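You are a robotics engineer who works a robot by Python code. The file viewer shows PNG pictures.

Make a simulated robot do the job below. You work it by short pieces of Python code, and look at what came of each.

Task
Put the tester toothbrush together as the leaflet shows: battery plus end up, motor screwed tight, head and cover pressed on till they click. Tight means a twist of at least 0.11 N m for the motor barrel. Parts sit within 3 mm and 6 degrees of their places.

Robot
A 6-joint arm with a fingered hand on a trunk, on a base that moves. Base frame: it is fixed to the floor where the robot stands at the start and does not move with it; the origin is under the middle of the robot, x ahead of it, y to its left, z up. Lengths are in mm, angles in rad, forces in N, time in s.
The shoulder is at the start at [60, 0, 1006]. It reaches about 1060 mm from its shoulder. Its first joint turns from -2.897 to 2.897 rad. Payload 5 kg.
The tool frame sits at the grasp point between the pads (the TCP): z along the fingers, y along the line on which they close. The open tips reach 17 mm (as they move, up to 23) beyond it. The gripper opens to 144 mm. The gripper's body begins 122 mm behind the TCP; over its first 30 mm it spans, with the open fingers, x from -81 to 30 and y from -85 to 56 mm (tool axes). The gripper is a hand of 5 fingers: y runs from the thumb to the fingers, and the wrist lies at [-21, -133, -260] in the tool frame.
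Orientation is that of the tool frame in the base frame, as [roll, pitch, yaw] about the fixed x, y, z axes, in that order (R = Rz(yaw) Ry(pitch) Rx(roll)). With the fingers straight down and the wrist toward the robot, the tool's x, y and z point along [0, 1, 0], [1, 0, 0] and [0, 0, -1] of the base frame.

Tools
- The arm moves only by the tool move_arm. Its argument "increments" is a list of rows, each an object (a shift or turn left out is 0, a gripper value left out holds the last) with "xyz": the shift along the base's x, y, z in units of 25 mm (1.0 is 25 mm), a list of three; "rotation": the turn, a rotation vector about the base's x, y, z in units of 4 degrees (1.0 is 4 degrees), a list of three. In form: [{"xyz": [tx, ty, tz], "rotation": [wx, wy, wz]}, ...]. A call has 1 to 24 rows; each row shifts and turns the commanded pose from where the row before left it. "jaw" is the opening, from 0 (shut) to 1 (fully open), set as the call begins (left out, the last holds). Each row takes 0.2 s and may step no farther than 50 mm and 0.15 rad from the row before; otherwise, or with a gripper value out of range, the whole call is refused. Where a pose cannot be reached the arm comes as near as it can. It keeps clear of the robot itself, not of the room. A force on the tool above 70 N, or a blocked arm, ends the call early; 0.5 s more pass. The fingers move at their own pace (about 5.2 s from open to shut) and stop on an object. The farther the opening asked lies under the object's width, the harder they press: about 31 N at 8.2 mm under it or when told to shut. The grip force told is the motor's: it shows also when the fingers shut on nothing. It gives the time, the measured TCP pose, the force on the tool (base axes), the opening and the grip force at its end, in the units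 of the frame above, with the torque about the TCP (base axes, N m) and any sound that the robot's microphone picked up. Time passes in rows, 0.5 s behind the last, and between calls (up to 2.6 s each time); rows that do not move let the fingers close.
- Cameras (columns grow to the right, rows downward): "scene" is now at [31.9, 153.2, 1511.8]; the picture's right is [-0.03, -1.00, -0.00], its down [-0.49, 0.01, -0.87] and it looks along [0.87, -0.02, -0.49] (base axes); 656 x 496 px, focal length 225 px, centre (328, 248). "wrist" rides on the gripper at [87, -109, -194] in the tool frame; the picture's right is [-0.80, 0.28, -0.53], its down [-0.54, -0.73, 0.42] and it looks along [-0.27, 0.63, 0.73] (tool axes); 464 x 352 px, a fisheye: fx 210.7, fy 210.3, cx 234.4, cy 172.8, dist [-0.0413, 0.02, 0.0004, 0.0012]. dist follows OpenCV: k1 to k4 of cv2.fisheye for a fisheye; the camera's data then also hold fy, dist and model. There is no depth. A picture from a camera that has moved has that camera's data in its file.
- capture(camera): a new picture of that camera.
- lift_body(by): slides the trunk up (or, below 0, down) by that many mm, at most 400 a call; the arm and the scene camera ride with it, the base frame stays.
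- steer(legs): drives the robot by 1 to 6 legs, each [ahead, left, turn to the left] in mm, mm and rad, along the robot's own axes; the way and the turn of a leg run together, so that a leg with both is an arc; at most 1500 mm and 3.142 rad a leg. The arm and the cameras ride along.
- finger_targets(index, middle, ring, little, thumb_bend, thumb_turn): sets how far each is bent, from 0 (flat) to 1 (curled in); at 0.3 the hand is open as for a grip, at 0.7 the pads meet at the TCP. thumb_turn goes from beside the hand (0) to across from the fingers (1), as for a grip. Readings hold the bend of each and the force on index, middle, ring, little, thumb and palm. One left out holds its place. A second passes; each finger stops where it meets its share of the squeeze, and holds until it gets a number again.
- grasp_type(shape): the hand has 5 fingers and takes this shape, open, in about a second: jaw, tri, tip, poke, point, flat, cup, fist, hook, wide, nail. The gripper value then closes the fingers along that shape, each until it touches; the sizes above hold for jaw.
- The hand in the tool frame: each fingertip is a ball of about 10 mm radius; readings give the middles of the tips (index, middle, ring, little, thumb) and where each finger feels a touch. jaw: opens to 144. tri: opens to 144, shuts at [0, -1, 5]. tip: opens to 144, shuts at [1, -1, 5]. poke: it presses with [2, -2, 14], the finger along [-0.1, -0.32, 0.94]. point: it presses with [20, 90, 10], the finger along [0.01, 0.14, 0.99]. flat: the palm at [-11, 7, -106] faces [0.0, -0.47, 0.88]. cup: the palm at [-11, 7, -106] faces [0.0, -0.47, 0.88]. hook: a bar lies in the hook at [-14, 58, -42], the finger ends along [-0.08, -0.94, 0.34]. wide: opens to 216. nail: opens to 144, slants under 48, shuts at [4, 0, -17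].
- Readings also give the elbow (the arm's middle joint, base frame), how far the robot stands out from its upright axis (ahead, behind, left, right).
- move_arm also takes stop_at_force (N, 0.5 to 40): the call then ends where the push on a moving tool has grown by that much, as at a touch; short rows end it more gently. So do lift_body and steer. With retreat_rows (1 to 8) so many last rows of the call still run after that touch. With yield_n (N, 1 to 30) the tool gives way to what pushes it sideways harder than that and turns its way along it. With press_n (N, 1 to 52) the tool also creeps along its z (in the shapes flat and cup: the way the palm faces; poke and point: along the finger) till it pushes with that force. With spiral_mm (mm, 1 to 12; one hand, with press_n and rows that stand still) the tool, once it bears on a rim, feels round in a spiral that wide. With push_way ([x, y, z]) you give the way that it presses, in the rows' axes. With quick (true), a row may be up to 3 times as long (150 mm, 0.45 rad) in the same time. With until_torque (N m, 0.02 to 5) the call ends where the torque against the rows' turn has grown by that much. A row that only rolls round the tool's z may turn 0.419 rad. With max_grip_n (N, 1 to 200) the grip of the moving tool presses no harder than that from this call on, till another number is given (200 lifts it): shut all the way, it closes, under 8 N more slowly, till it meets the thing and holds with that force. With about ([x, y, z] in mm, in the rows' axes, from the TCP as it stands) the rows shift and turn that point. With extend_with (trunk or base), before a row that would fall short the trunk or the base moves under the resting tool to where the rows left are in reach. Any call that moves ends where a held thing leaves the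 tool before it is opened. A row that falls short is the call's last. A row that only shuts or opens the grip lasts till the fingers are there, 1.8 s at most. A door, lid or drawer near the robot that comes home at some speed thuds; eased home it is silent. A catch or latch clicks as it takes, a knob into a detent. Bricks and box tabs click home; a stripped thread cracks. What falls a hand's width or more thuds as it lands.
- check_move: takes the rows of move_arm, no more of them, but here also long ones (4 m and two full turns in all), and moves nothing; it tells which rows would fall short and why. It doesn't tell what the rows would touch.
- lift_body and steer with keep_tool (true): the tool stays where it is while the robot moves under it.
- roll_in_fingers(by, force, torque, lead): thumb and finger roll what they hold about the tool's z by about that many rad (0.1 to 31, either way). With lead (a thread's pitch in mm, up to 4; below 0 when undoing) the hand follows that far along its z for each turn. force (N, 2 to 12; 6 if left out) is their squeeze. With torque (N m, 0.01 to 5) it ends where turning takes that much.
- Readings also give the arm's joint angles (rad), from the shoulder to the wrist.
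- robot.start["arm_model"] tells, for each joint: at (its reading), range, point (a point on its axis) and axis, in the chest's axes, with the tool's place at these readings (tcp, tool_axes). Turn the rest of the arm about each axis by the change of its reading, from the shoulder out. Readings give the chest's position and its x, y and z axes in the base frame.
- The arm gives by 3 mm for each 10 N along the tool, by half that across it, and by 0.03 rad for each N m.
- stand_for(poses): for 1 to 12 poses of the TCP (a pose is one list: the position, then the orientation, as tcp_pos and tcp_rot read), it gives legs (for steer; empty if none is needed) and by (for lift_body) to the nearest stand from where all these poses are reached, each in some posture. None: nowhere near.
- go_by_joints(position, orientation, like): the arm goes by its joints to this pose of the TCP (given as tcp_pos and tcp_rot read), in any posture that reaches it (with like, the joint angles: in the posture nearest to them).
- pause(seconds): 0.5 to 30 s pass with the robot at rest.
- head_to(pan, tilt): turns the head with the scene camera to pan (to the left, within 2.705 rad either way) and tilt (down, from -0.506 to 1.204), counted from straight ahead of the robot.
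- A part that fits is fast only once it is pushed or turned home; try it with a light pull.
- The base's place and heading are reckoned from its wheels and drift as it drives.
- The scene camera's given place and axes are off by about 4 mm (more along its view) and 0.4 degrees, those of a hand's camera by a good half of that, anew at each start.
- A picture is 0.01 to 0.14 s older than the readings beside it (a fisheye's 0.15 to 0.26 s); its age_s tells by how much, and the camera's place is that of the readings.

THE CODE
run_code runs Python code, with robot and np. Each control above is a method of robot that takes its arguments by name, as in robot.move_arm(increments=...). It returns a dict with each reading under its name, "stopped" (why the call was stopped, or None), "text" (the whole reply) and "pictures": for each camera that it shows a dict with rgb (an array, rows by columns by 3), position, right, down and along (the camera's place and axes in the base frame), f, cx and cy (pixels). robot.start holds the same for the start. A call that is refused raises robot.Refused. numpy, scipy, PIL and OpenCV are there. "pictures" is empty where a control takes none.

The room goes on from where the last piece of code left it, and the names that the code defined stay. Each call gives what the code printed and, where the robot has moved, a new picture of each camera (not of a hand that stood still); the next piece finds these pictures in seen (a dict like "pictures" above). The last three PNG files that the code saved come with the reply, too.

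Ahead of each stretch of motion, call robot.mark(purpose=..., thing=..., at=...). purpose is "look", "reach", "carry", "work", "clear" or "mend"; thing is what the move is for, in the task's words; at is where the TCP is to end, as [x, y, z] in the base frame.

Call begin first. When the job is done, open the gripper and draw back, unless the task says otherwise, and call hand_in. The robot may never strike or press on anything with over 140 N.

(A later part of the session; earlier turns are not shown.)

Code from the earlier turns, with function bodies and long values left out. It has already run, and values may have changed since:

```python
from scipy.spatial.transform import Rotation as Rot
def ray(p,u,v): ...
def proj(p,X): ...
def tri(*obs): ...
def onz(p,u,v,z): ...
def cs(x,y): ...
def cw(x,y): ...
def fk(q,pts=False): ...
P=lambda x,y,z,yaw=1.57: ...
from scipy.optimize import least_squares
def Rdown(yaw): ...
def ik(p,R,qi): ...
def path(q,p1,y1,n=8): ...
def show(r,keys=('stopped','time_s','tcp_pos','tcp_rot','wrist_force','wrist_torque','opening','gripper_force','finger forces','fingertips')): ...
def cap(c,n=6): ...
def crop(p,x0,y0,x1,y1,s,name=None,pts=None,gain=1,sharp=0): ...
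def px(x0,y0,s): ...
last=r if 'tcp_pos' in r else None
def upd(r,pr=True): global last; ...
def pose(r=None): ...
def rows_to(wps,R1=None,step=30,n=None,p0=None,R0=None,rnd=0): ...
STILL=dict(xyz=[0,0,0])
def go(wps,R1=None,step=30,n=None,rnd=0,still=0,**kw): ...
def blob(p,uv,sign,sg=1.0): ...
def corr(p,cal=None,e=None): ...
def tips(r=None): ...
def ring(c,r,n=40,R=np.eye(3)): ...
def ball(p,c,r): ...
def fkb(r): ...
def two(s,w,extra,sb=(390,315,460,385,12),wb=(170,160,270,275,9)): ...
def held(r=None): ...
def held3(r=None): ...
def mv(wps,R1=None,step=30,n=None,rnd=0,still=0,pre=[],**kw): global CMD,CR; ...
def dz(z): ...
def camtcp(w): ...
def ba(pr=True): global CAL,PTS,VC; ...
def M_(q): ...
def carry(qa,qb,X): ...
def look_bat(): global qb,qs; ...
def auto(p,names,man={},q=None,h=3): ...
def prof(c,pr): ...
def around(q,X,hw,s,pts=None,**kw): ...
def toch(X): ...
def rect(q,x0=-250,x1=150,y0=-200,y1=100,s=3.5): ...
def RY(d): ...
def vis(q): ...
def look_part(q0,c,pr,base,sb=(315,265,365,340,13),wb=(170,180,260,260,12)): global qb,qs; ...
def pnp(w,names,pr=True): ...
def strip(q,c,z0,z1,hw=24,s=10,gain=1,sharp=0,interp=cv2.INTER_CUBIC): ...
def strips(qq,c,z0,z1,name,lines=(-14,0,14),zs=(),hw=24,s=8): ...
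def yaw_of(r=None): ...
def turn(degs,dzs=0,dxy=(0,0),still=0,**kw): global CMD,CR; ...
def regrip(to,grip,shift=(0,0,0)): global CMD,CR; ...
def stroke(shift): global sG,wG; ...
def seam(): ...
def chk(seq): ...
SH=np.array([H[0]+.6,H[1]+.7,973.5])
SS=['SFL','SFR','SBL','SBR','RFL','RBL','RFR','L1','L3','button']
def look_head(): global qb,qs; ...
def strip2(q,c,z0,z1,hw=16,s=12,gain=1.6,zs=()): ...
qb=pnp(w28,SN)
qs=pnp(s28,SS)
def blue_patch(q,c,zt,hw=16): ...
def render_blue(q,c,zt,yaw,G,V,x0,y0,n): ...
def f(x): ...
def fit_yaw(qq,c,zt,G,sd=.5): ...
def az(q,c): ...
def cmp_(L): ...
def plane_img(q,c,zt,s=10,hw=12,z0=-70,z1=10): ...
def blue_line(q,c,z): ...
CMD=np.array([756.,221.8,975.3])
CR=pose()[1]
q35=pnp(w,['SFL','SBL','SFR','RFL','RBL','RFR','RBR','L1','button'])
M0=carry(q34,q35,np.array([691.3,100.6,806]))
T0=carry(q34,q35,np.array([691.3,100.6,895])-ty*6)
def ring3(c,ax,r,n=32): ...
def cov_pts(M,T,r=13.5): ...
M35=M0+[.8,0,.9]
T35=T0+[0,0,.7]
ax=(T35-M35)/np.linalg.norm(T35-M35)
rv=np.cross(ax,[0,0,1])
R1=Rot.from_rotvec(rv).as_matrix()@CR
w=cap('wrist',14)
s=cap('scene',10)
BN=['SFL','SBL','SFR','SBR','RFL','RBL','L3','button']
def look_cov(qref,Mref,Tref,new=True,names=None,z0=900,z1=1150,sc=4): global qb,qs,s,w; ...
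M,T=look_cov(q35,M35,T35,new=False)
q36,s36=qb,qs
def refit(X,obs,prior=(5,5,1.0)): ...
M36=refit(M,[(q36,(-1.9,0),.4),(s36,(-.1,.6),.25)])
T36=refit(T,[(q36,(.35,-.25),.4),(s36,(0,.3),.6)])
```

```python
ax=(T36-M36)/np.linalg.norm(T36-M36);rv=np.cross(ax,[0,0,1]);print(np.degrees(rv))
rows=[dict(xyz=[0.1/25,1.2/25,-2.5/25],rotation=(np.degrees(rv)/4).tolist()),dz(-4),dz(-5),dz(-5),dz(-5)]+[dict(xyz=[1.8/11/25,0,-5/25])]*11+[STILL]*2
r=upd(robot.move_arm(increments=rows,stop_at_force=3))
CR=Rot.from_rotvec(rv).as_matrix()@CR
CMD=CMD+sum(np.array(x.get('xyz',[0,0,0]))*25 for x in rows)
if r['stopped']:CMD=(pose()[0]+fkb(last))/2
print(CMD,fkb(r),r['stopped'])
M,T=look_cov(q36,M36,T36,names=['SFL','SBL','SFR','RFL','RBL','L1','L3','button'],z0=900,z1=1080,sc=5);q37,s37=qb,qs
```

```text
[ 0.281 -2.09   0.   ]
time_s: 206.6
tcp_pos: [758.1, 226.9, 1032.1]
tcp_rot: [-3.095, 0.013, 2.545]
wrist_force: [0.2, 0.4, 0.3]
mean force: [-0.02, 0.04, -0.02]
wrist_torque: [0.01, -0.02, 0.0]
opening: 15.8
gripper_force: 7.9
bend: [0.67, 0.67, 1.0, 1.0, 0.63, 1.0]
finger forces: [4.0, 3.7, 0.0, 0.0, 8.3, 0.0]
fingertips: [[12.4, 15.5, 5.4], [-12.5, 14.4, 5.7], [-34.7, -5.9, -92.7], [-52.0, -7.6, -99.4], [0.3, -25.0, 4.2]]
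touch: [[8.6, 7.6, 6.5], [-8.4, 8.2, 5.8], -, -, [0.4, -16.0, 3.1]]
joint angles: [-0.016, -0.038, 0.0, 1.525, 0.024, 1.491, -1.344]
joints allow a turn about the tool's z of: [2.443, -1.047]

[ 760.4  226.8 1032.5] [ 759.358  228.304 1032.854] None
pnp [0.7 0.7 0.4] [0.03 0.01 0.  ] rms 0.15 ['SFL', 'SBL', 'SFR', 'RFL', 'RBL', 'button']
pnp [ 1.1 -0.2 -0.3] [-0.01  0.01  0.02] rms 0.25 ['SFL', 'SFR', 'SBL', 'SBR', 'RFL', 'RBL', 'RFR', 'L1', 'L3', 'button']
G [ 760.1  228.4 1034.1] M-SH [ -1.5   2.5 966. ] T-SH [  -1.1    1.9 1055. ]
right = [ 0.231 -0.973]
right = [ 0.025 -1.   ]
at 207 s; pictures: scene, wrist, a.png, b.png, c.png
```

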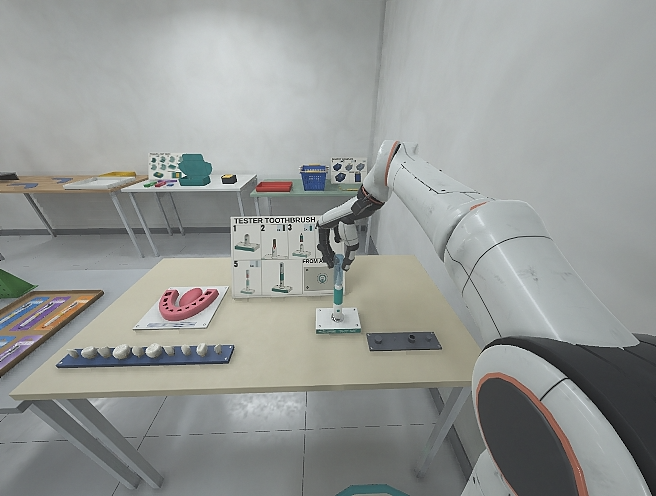

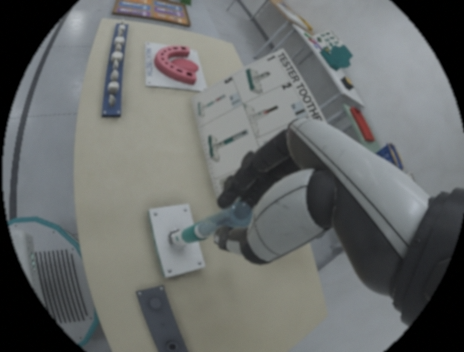

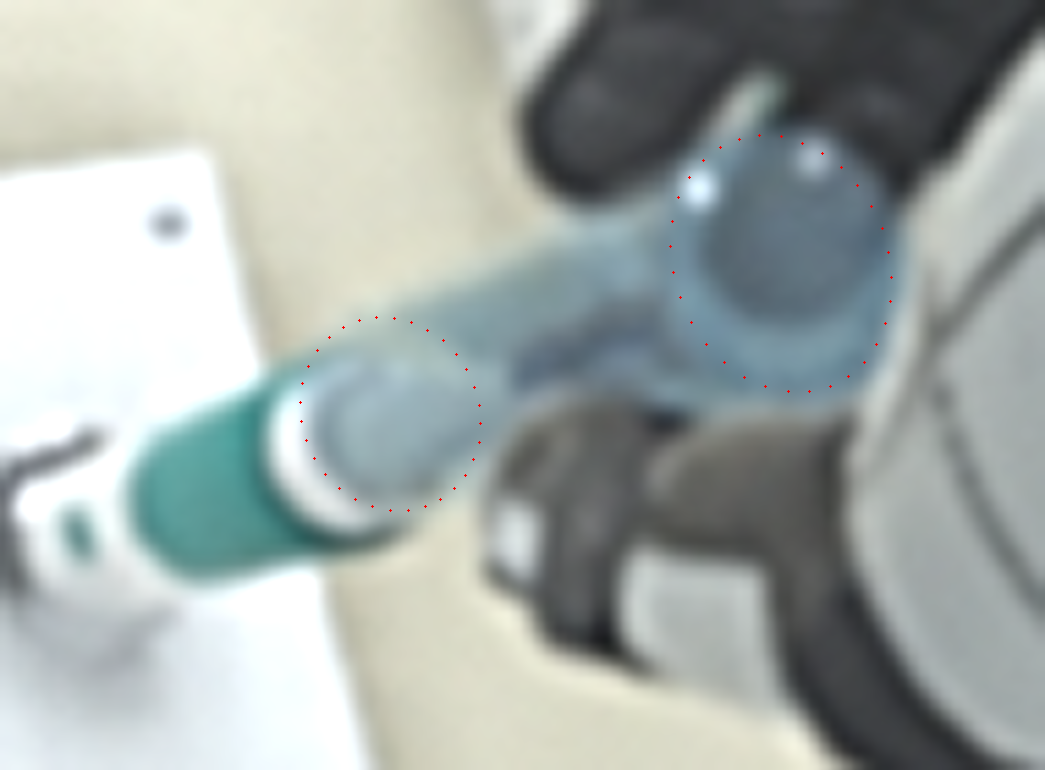

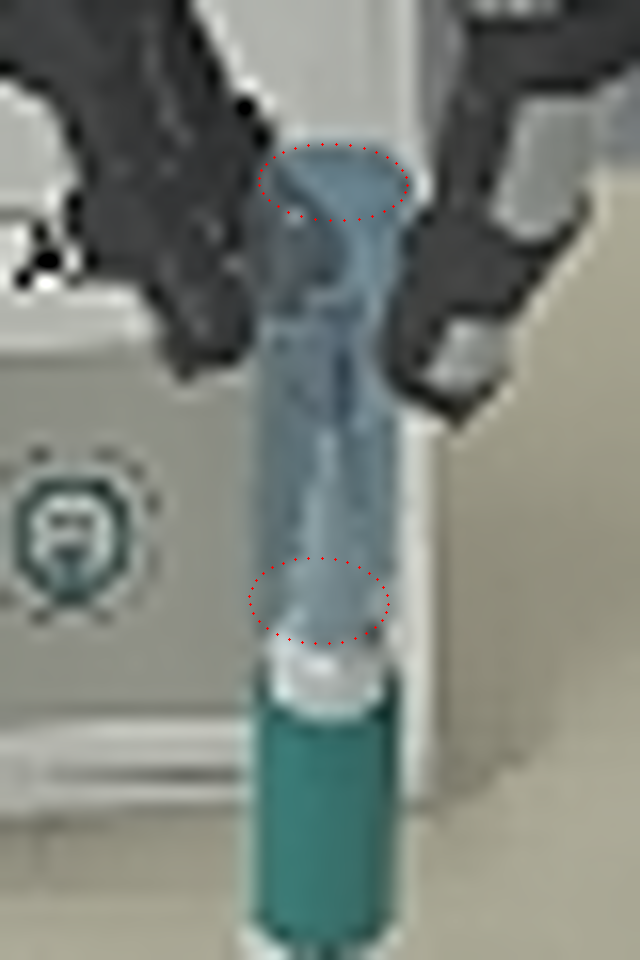

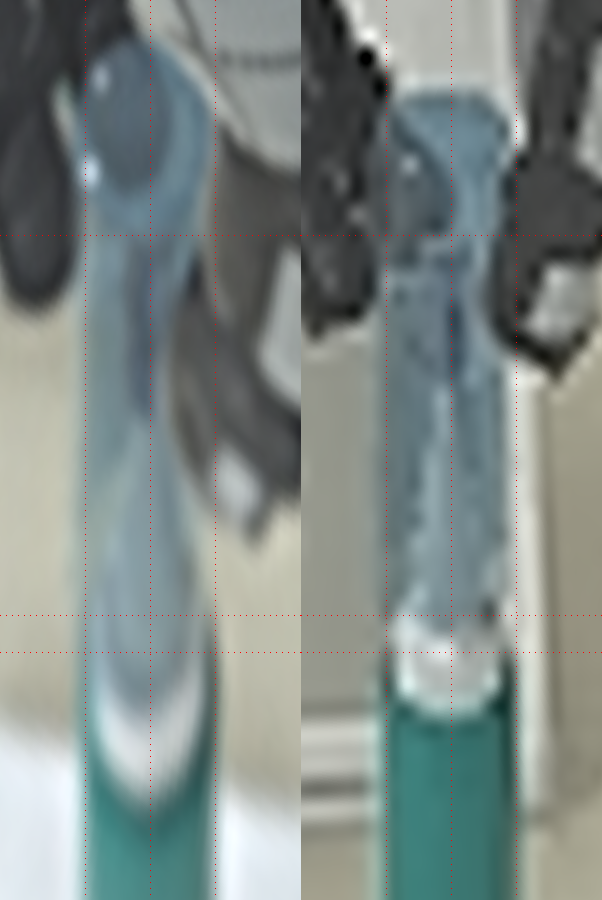

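```python
r=mv([CMD+[.5,-1.4,-5]],None,n=2,still=3)
DN=['SFL','SBL','SFR','RFL','RBL','L3','button']
M,T=look_cov(q36,M36,T36,names=DN,z0=900,z1=1080,sc=5);q38,s38=qb,qs
```

```text
time_s: 207.7
tcp_pos: [760.2, 223.5, 1026.9]
tcp_rot: [-3.096, 0.014, 2.546]
wrist_force: [-0.6, -1.1, 0.4]
mean force: [0.03, 0.1, -0.38]
wrist_torque: [0.0, 0.0, -0.02]
opening: 16.4
gripper_force: 8.4
bend: [0.67, 0.67, 1.0, 1.0, 0.63, 1.0]
finger forces: [5.0, 3.7, 0.1, 0.0, 8.5, 0.0]
fingertips: [[11.8, 14.4, 6.0], [-12.5, 14.4, 5.7], [-34.7, -5.9, -92.7], [-52.0, -7.6, -99.4], [1.1, -24.4, 4.1]]
touch: [[9.6, 9.0, 5.6], [-8.4, 7.8, 5.9], -, -, [0.0, -16.8, 4.2]]
joint angles: [-0.012, -0.038, 0.0, 1.539, 0.033, 1.477, -1.349]
joints allow a turn about the tool's z of: [2.443, -1.047]

cmd [ 760.9  225.4 1027.5] fk [ 760.605  226.838 1027.196]
pnp [ 0.8 -0.1 -0.6] [-0.    0.02  0.04] rms 0.16 ['SFL', 'SBL', 'SFR', 'RFL', 'RBL', 'button']
pnp [ 1.6 -0.2 -0.7] [-0.01 -0.    0.03] rms 0.22 ['SFL', 'SFR', 'SBL', 'SBR', 'RFL', 'RBL', 'RFR', 'L1', 'L3', 'button']
G [ 760.5  226.2 1029.4] M-SH [ -1.    0.3 961.3] T-SH [  -0.8   -0.2 1050.3]
right = [ 0.245 -0.97 ]
right = [ 0.025 -1.   ]
at 208 s; pictures: scene, wrist, a.png, b.png, c.png
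```

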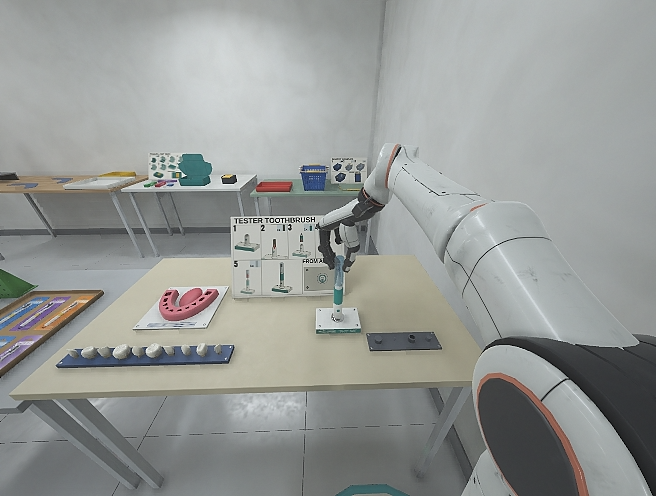

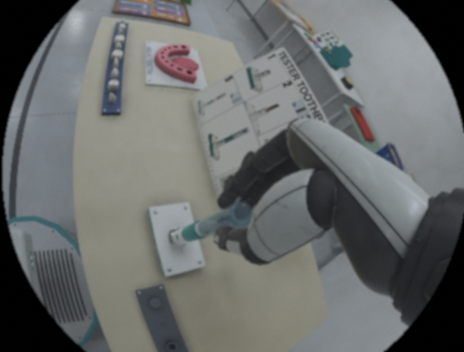

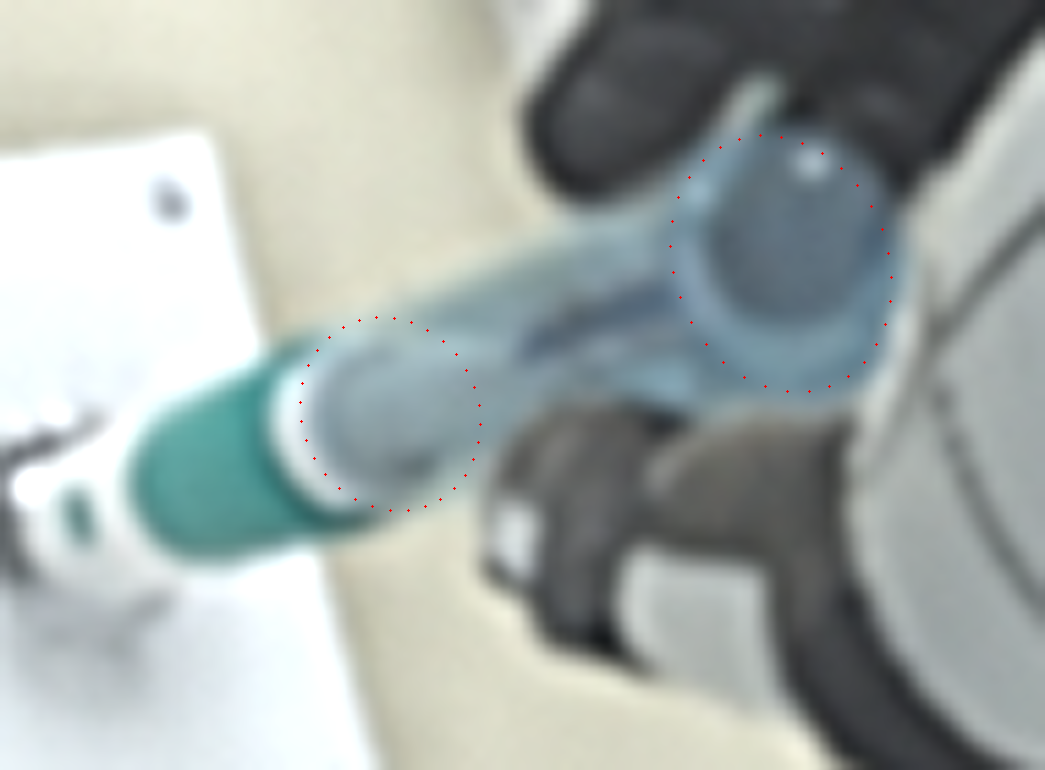

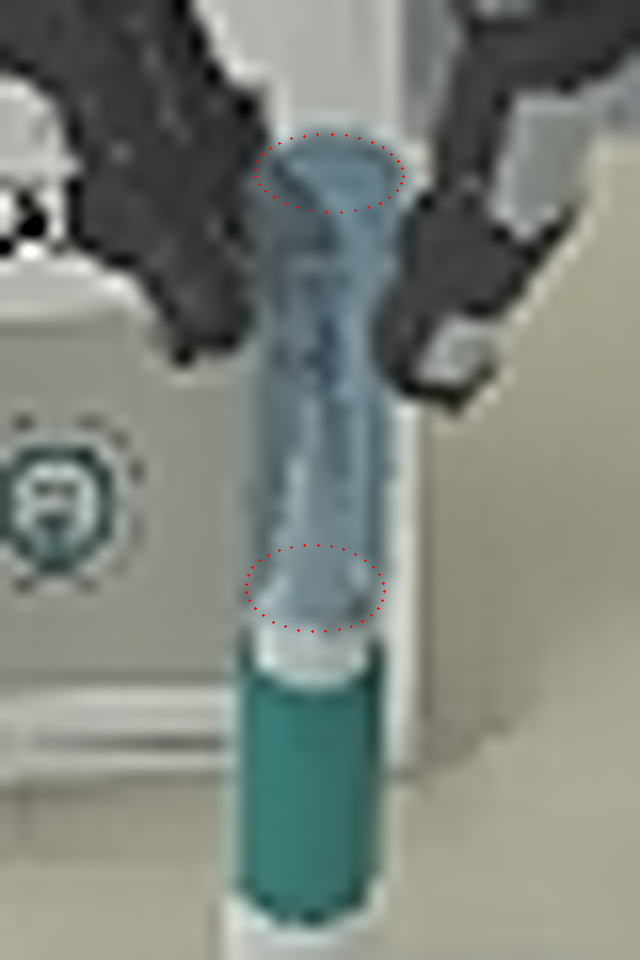

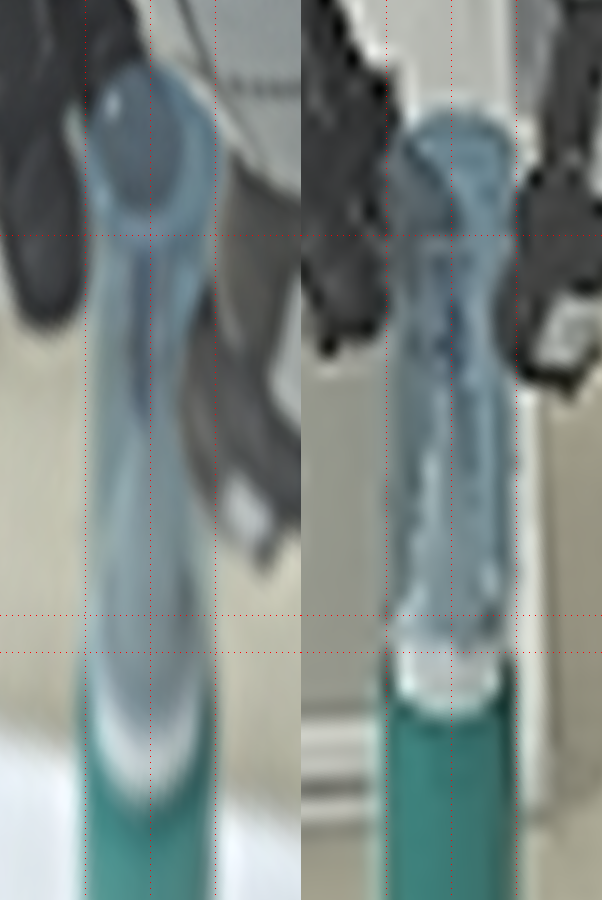

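```python
robot.mark(purpose="work", thing="cover", at=[761,225.6,1015])
rows=[dict(xyz=[.1/25,.2/25,-2/25])]+[dz(-1.5)]*8+[STILL]*2
r=upd(robot.move_arm(increments=rows,stop_at_force=3))
CMD=CMD+sum(np.array(x.get('xyz',[0,0,0]))*25 for x in rows)
if r['stopped']:CMD[2]=((pose()[0]+fkb(last))/2)[2]
print(CMD,fkb(r),r['stopped'])
M,T=look_cov(q36,M36,T36,names=DN,z0=900,z1=1080,sc=5);q39,s39=qb,qs
```

```text
time_s: 210.3
tcp_pos: [761.0, 225.1, 1014.7]
tcp_rot: [-3.096, 0.014, 2.546]
wrist_force: [0.5, 0.8, 0.9]
mean force: [0.09, 0.06, 1.23]
wrist_torque: [0.0, 0.0, 0.01]
opening: 16.8
gripper_force: 8.8
bend: [0.67, 0.67, 1.0, 1.0, 0.62, 1.0]
finger forces: [4.8, 4.4, 0.0, 0.1, 8.8, 0.1]
fingertips: [[11.8, 14.4, 6.0], [-12.5, 14.4, 5.7], [-34.7, -5.9, -92.7], [-52.0, -7.6, -99.4], [0.0, -25.6, 3.5]]
touch: [[8.8, 8.5, 6.4], [-7.4, 7.7, 6.2], -, -, [0.1, -15.8, 4.0]]
joint angles: [-0.012, -0.04, 0.0, 1.573, 0.051, 1.442, -1.351]
joints allow a turn about the tool's z of: [2.618, -1.222]

[ 761.   225.6 1013.5] [ 761.467  226.917 1014.181] None
pnp [0.7 0.7 0.7] [ 0.02  0.01 -0.02] rms 0.15 ['SFL', 'SBL', 'SFR', 'RFL', 'RBL', 'button']
pnp [ 1.6 -0.2 -0.7] [-0.01  0.    0.03] rms 0.22 ['SFL', 'SFR', 'SBL', 'SBR', 'RFL', 'RBL', 'RFR', 'L1', 'L3', 'button']
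G [ 761.8  226.5 1016.5] M-SH [  0.2   0.6 948.4] T-SH [   0.5    0.1 1037.4]
right = [ 0.245 -0.97 ]
right = [ 0.025 -1.   ]
at 210 s; pictures: scene, wrist, a.png, b.png, c.png
```

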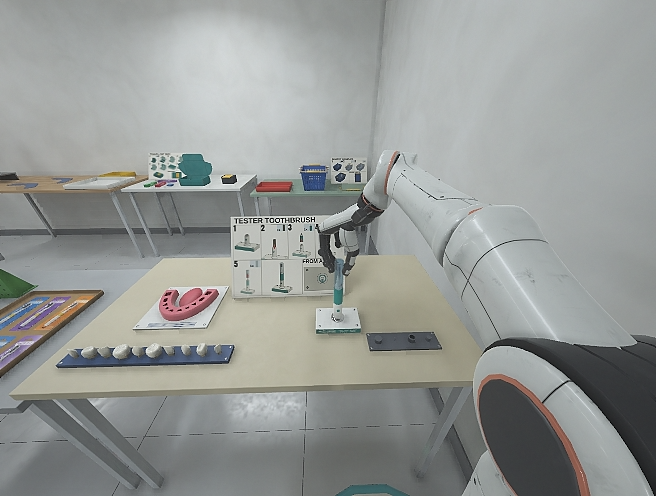

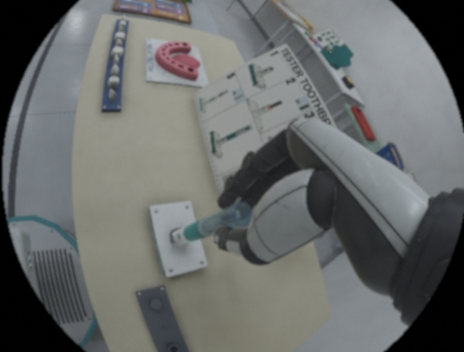

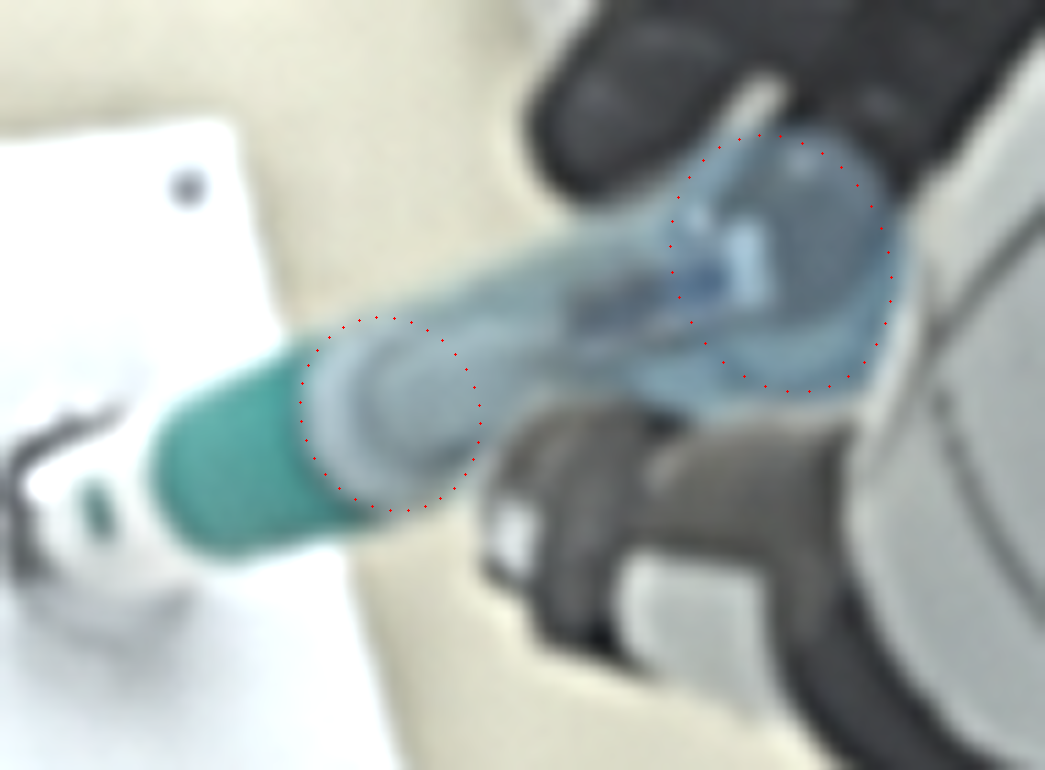

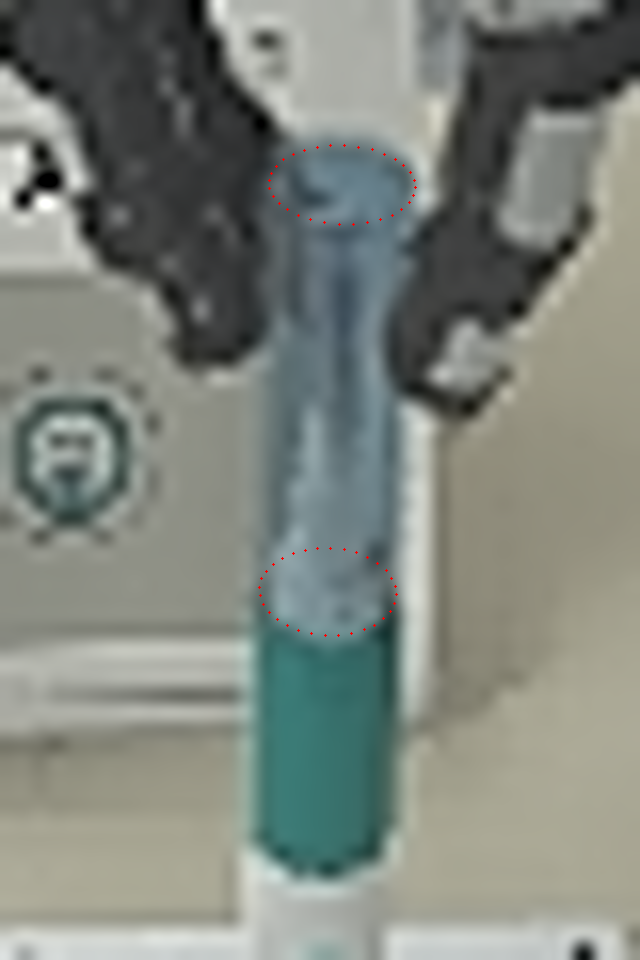

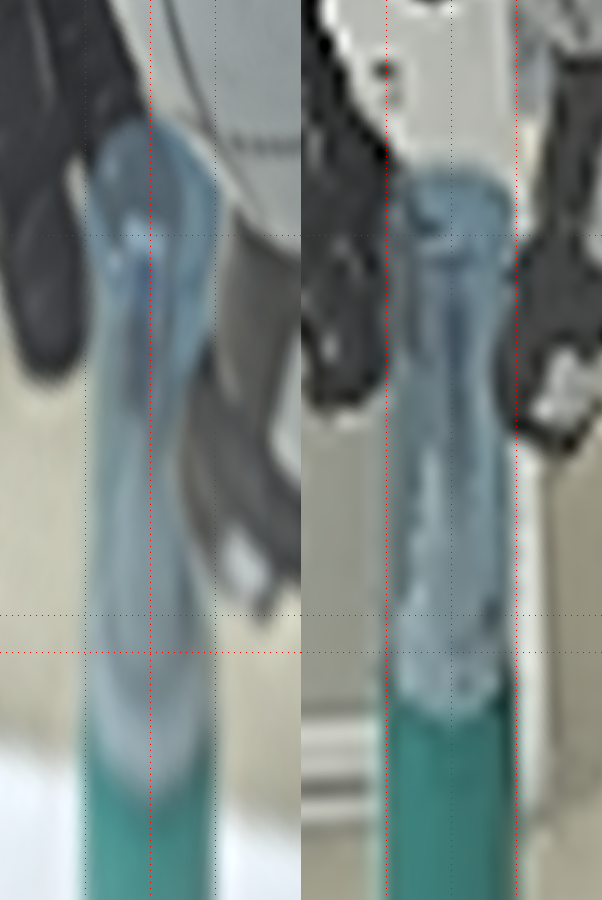

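```python
def meanf(r):
    for l in r['text'].split('\n'):
        if l.startswith('mean force'):return np.array(eval(l.split(':')[1]))
    return np.array(r['wrist_force'])
for k,d in enumerate((4.5,3.0)):
    r=upd(robot.move_arm(increments=[dz(-d/3)]*3+[STILL]*2,max_grip_n=15),pr=False);CMD[2]-=d
    hd=[l for l in r['text'].split('\n') if 'heard' in l]
    print(r['time_s'],CMD,fkb(r).round(1),meanf(r),r['opening'],r['gripper_force'],hd,r['stopped'])
    if hd or r['stopped'] or meanf(r)[2]>14:break
print(r['text'])
M,T=look_cov(q36,M36,T36,names=DN,z0=900,z1=1080,sc=5);q40,s40=qb,qs
```

```text
211.4 [ 761.   225.6 1009. ] [ 760.4  227.1 1013.3] [-1.43  0.39  7.39] 16.9 15.0 ['heard: snap'] None
time_s: 211.4
tcp_pos: [760.3, 224.4, 1011.9]
tcp_rot: [-3.098, 0.014, 2.546]
wrist_force: [-2.1, -0.1, 7.2]
mean force: [-1.43, 0.39, 7.39]
wrist_torque: [0.02, 0.04, -0.03]
opening: 16.9
gripper_force: 15.0
shape: tri
bend: [0.67, 0.68, 1.0, 1.0, 0.62, 1.0]
finger forces: [7.5, 6.6, 0.0, 0.1, 15.2, 0.0]
fingertips: [[13.0, 15.1, 6.5], [-12.8, 14.1, 5.3], [-34.7, -5.9, -92.7], [-52.0, -7.6, -99.4], [0.0, -25.6, 3.5]]
touch: [[9.8, 8.8, 5.9], [-8.9, 7.8, 4.3], -, -, [0.1, -15.9, 4.6]]
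joint angles: [-0.012, -0.044, 0.0, 1.581, 0.056, 1.435, -1.351]
elbow: [301.5, 66.2, 1226.9]
joints allow a turn about the tool's z of: [2.618, -1.222]
trunk travel left (down, up): [-280.0, 310.0]
robot x, y, heading: [216.4, 52.4, 0.107]
stands out: [649.0, 319.0, 319.0, 319.0]
chest position: [217.9, 58.1, 870.9]
chest axes: [[0.9943, 0.1063, -0.0002], [-0.1063, 0.9943, -0.0005], [0.0002, 0.0005, 1.0]]
head pan, tilt: [-0.024, 0.511]
heard: snap
pnp [ 0.1 -0.3  0.2] [ 0.   -0.04 -0.02] rms 0.12 ['SFL', 'SBL', 'SFR', 'RFL', 'RBL', 'button']
pnp [ 0.8 -0.2 -0.4] [-0.    0.01  0.05] rms 0.21 ['SFL', 'SFR', 'SBL', 'SBR', 'RFL', 'RBL', 'RFR', 'L1', 'L3', 'button']
G [ 760.8  226.5 1015.4] M-SH [ -0.6   0.8 947.3] T-SH [  -0.5    0.  1036.3]
right = [ 0.246 -0.969]
right = [ 0.025 -1.   ]
at 211 s; pictures: scene, wrist, a.png, b.png, c.png
```

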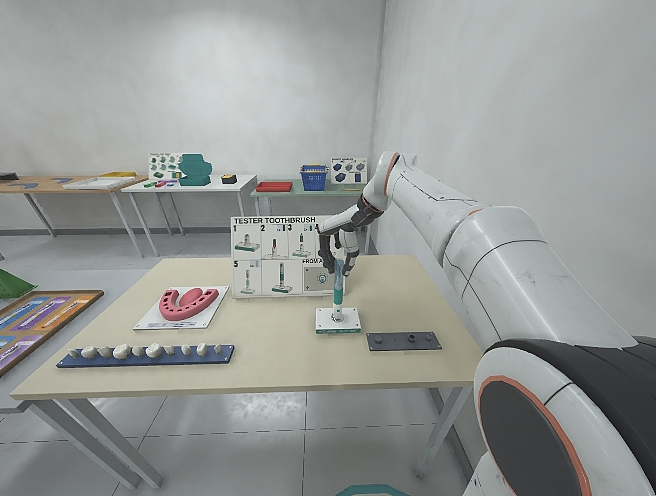

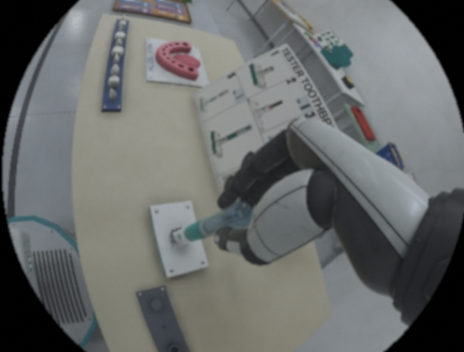

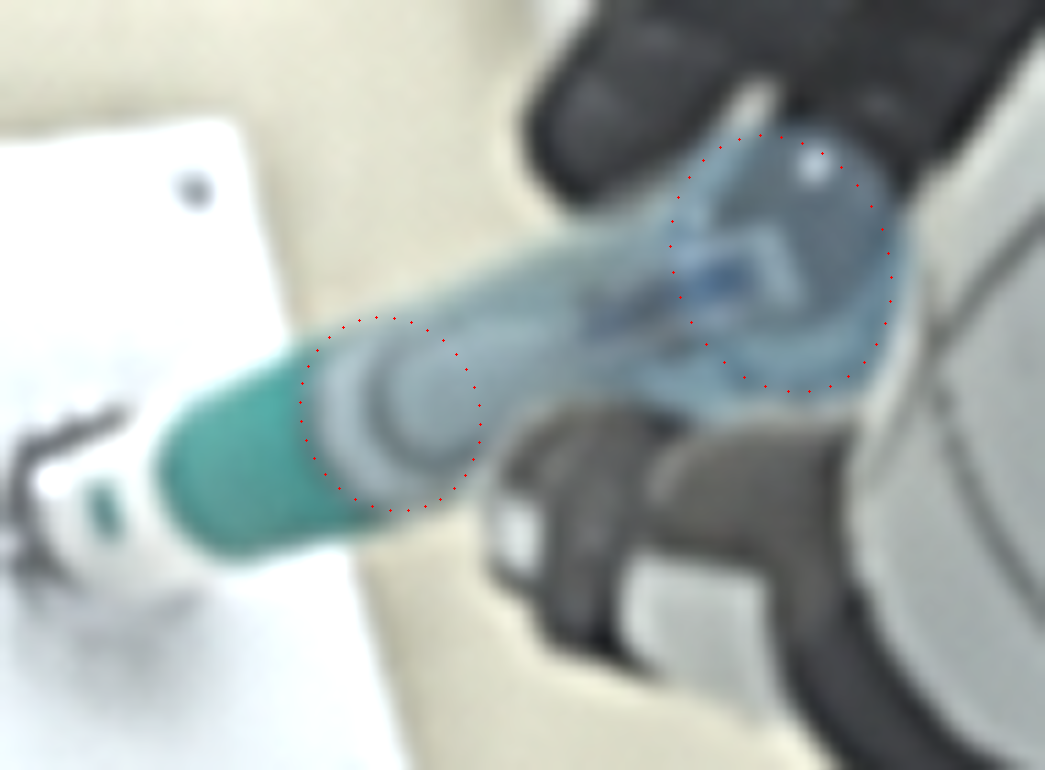

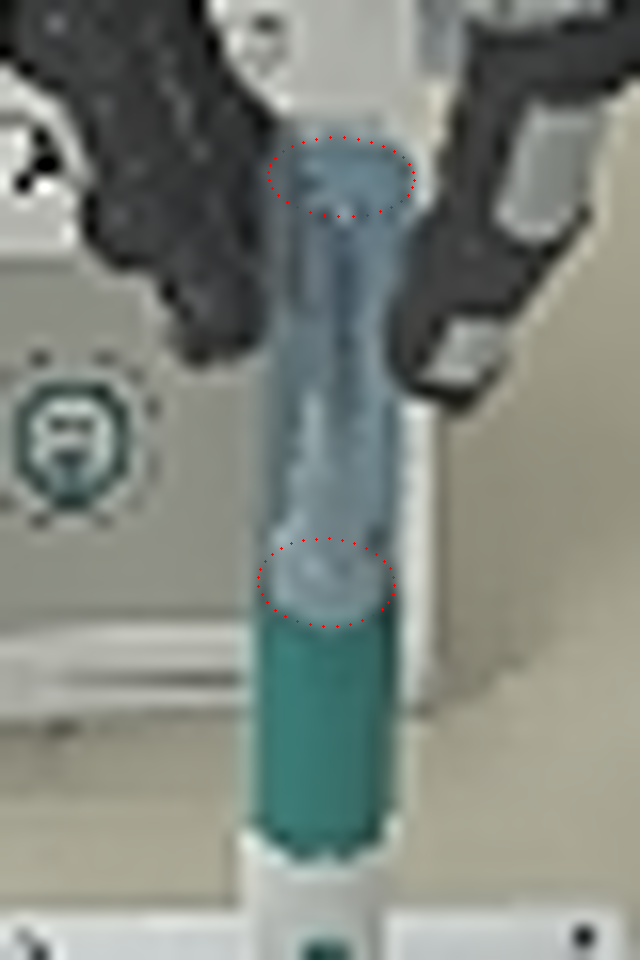

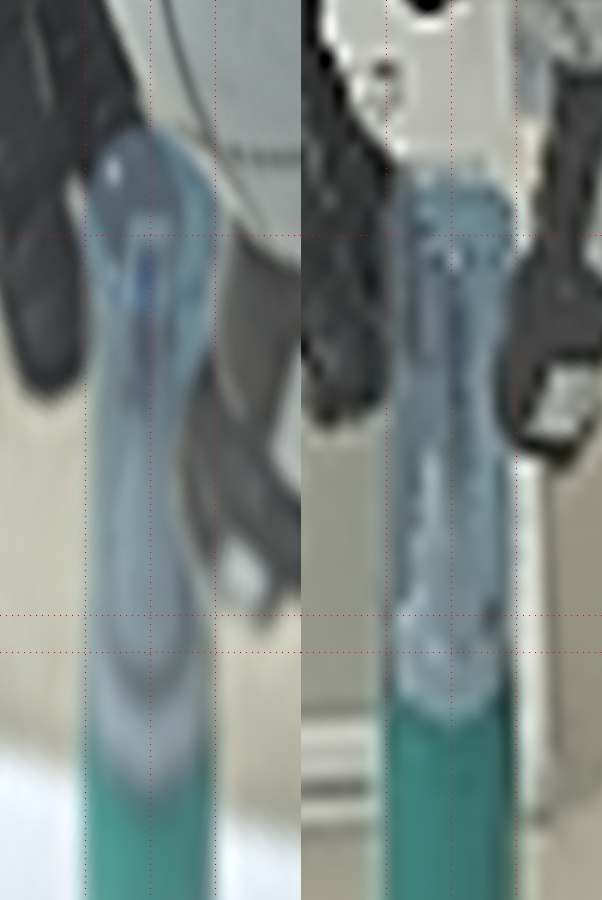

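```python
f=7.4
for k in range(4):
    d=3.6 if k==0 else float(np.clip((f+2.5)/2.6,.6,1.6))
    r=upd(robot.move_arm(increments=[dz(d/2)]*2+[STILL]*3),pr=False);CMD[2]+=d
    hd=[l for l in r['text'].split('\n') if 'heard' in l];f=meanf(r)[2]
    print(r['time_s'],CMD,fkb(r).round(1),meanf(r),r['opening'],r['gripper_force'],hd,r['stopped'])
    if hd or r['stopped'] or f<-1.7:break
M,T=look_cov(q36,M36,T36,names=DN,z0=900,z1=1080,sc=5);q41,s41=qb,qs
```

```text
212.5 [ 761.   225.6 1012.6] [ 760.9  226.9 1013. ] [-4.26  0.58  2.43] 16.3 15.1 [] None
213.6 [ 761.   225.6 1014.2] [ 761.3  226.9 1012.9] [-4.52  0.01 -0.33] 16.3 14.9 [] None
214.7 [ 761.     225.6   1015.035] [ 760.4  227.1 1013.9] [-3.08  0.3  -1.8 ] 16.1 15.2 [] None
pnp [ 0.6 -0.   0.5] [0.02 0.   0.02] rms 0.12 ['SFL', 'SBL', 'SFR', 'RFL', 'RBL', 'button']
pnp [ 0.2 -0.1  0.4] [-0.01  0.04  0.1 ] rms 0.25 ['SFL', 'SFR', 'SBL', 'SBR', 'RFL', 'RBL', 'RFR', 'L1', 'L3', 'button']
G [ 761.3  226.4 1016.1] M-SH [ -0.5   0.7 948. ] T-SH [   0.1   -0.1 1037. ]
right = [ 0.248 -0.969]
right = [ 0.025 -1.   ]
at 215 s; pictures: scene, wrist, a.png, b.png, c.png
```

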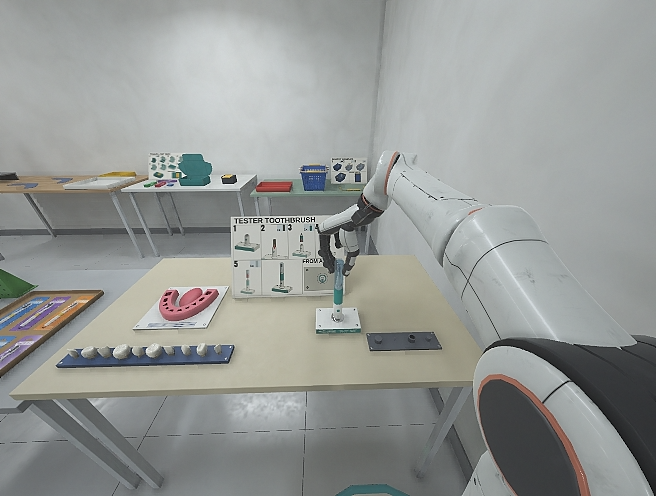

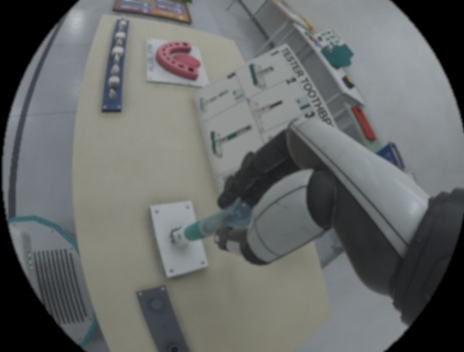

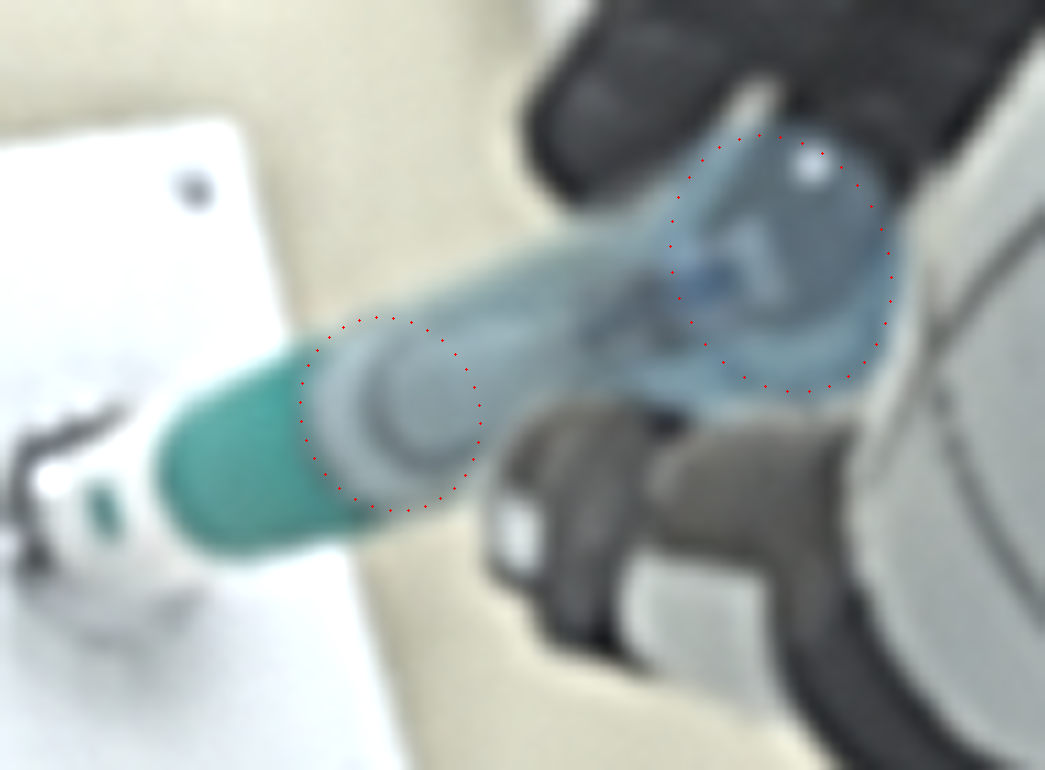

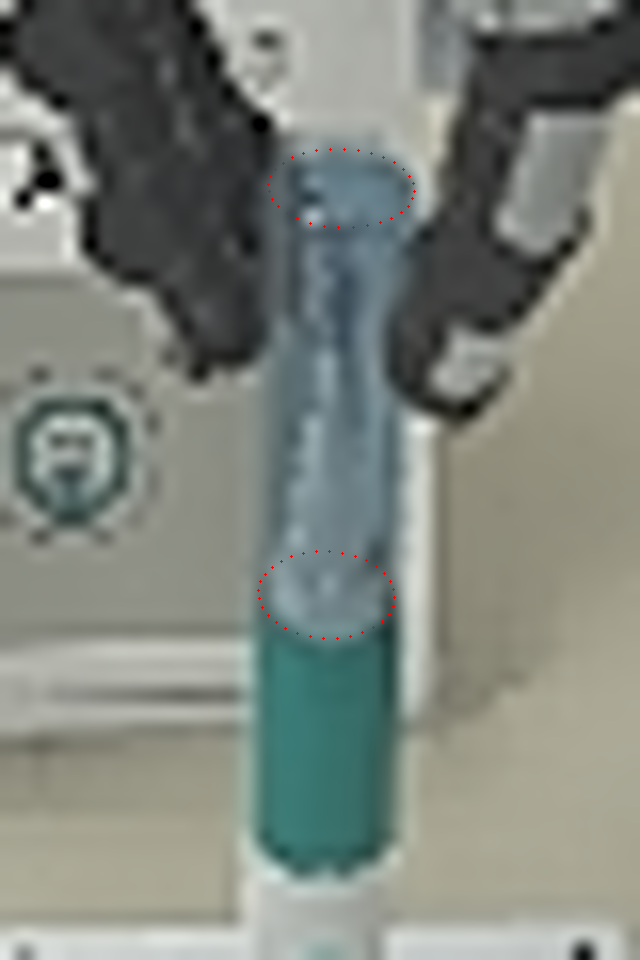

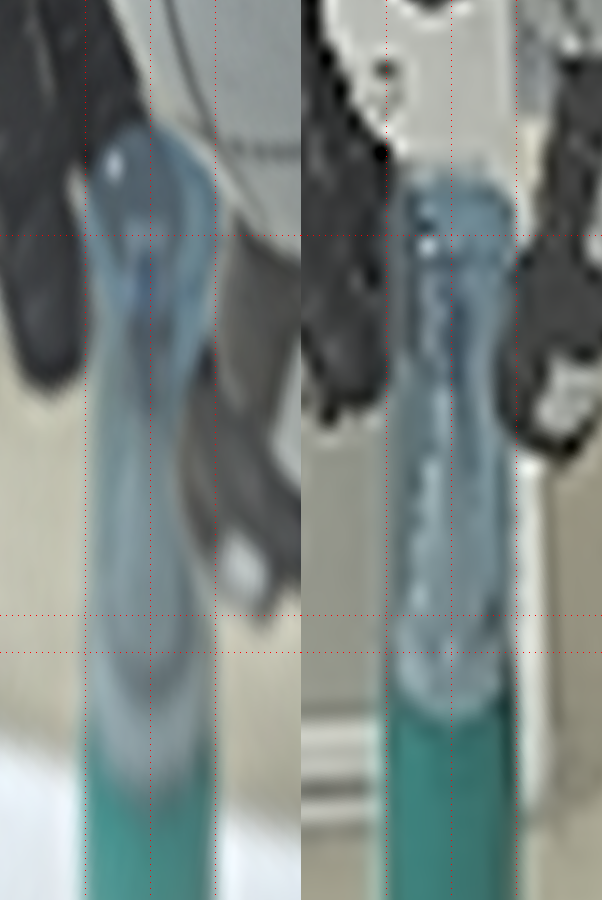

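```python
r=upd(robot.move_arm(increments=[dict(xyz=[-.8/25,0,.7/25])]+[STILL]*3),pr=False);CMD+=[-.8,0,.7]
hd=[l for l in r['text'].split('\n') if 'heard' in l]
print(r['time_s'],CMD,fkb(r).round(1),meanf(r),r['wrist_torque'],r['opening'],r['gripper_force'],hd,r['stopped'])
```

```text
215.6 [ 760.2    225.6   1015.735] [ 761.   226.5 1013.8] [-2.63 -0.75 -2.03] [0.05, -0.02, -0.03] 16.1 15.0 [] None
at 216 s; pictures: scene, wrist
```

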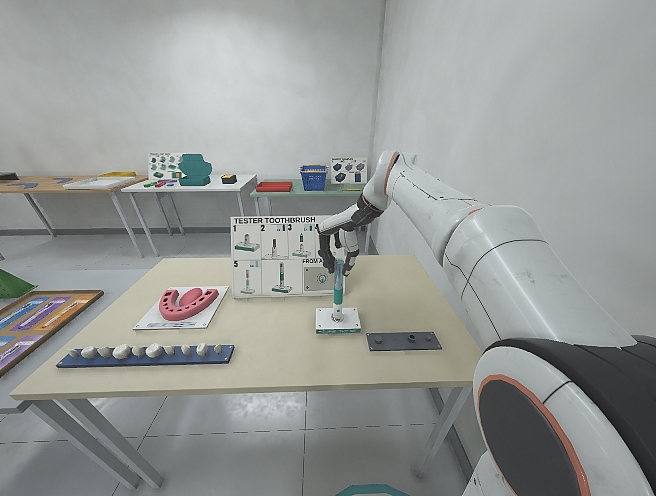

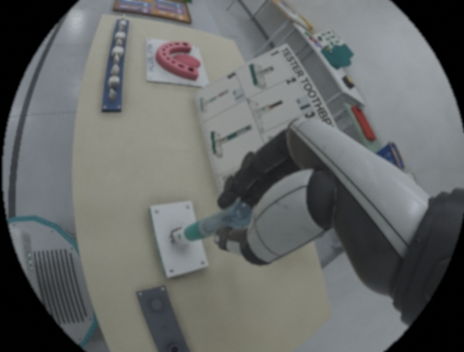

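```python
robot.mark(purpose="clear", thing="cover", at=[705,115,1120])
r=upd(robot.move_arm(increments=[STILL],jaw=56/144),pr=False);print(r['tcp_pos'],fkb(r),r['opening'],r['wrist_force'],[l for l in r['text'].split('\n') if 'heard' in l or 'finger f' in l])
assert r['opening']>42
w=cap('wrist',12);q42=pnp(w,DN)
CMD=(pose()[0]+fkb(last))/2;CR=pose()[1]
r=mv([[CMD[0],CMD[1],1098],[705,115,1120]],RY(50),n=10,rnd=25,still=1,jaw=80/144)
w=cap('wrist',14);s=cap('scene',12)
q43=pnp(w,['SFL','SBL','SFR','RFL','RBL','L1','L3','button']);s43=pnp(s,SS)
strips([q42,q43,s43],SH,815,1060,'a.png',lines=(-14,14),zs=(897.3,949.5,1038),hw=30,s=4)
crop(s43,225,205,450,360,4,'b.png')
crop(q43,140,110,290,300,5,'c.png',gain=1.6,sharp=1.5)
```

```text
[761.4, 225.6, 1015.3] [ 761.52   226.509 1015.861] 55.8 [0.4, 0.2, -0.2] ['finger forces: [0.0, 0.0, 0.0, 0.1, 0.0, 0.0]']
pnp [ 0.1 -0.4 -0.3] [-0.02 -0.02 -0.01] rms 0.15 ['SFL', 'SBL', 'SFR', 'RFL', 'RBL', 'button']
time_s: 219.9
tcp_pos: [703.7, 113.0, 1120.0]
tcp_rot: [3.134, 0.005, 2.552]
wrist_force: [-0.4, 0.4, 0.5]
wrist_torque: [0.0, -0.01, 0.01]
opening: 78.1
gripper_force: 0.0
bend: [0.48, 0.48, 0.95, 0.96, 0.49, 1.0]
finger forces: [0.0, 0.1, 0.0, 0.0, 0.0, 0.0]
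fingertips: [[12.6, 50.3, 6.3], [-12.3, 49.8, 5.2], [-35.2, -9.6, -78.9], [-51.4, -11.9, -88.2], [0.0, -51.8, 4.1]]
joint angles: [0.304, -0.131, 0.0, 1.417, -0.019, 1.904, -1.707]
joints allow a turn about the tool's z of: [2.443, -0.698]

cmd [ 705.  115. 1120.] fk [ 704.841  114.255 1120.13 ]
pnp [0.7 0.4 1.8] [0.05 0.12 0.05] rms 0.22 ['SFL', 'SBL', 'SFR', 'RBL', 'L1', 'button']
pnp [ 0.6 -0.1 -0.3] [-0.01  0.    0.02] rms 0.24 ['SFL', 'SFR', 'SBL', 'SBR', 'RFL', 'RBL', 'RFR', 'L1', 'L3', 'button']
right = [ 0.241 -0.971]
right = [ 0.636 -0.772]
right = [ 0.026 -1.   ]
at 220 s; pictures: scene, wrist, a.png, b.png, c.png
```

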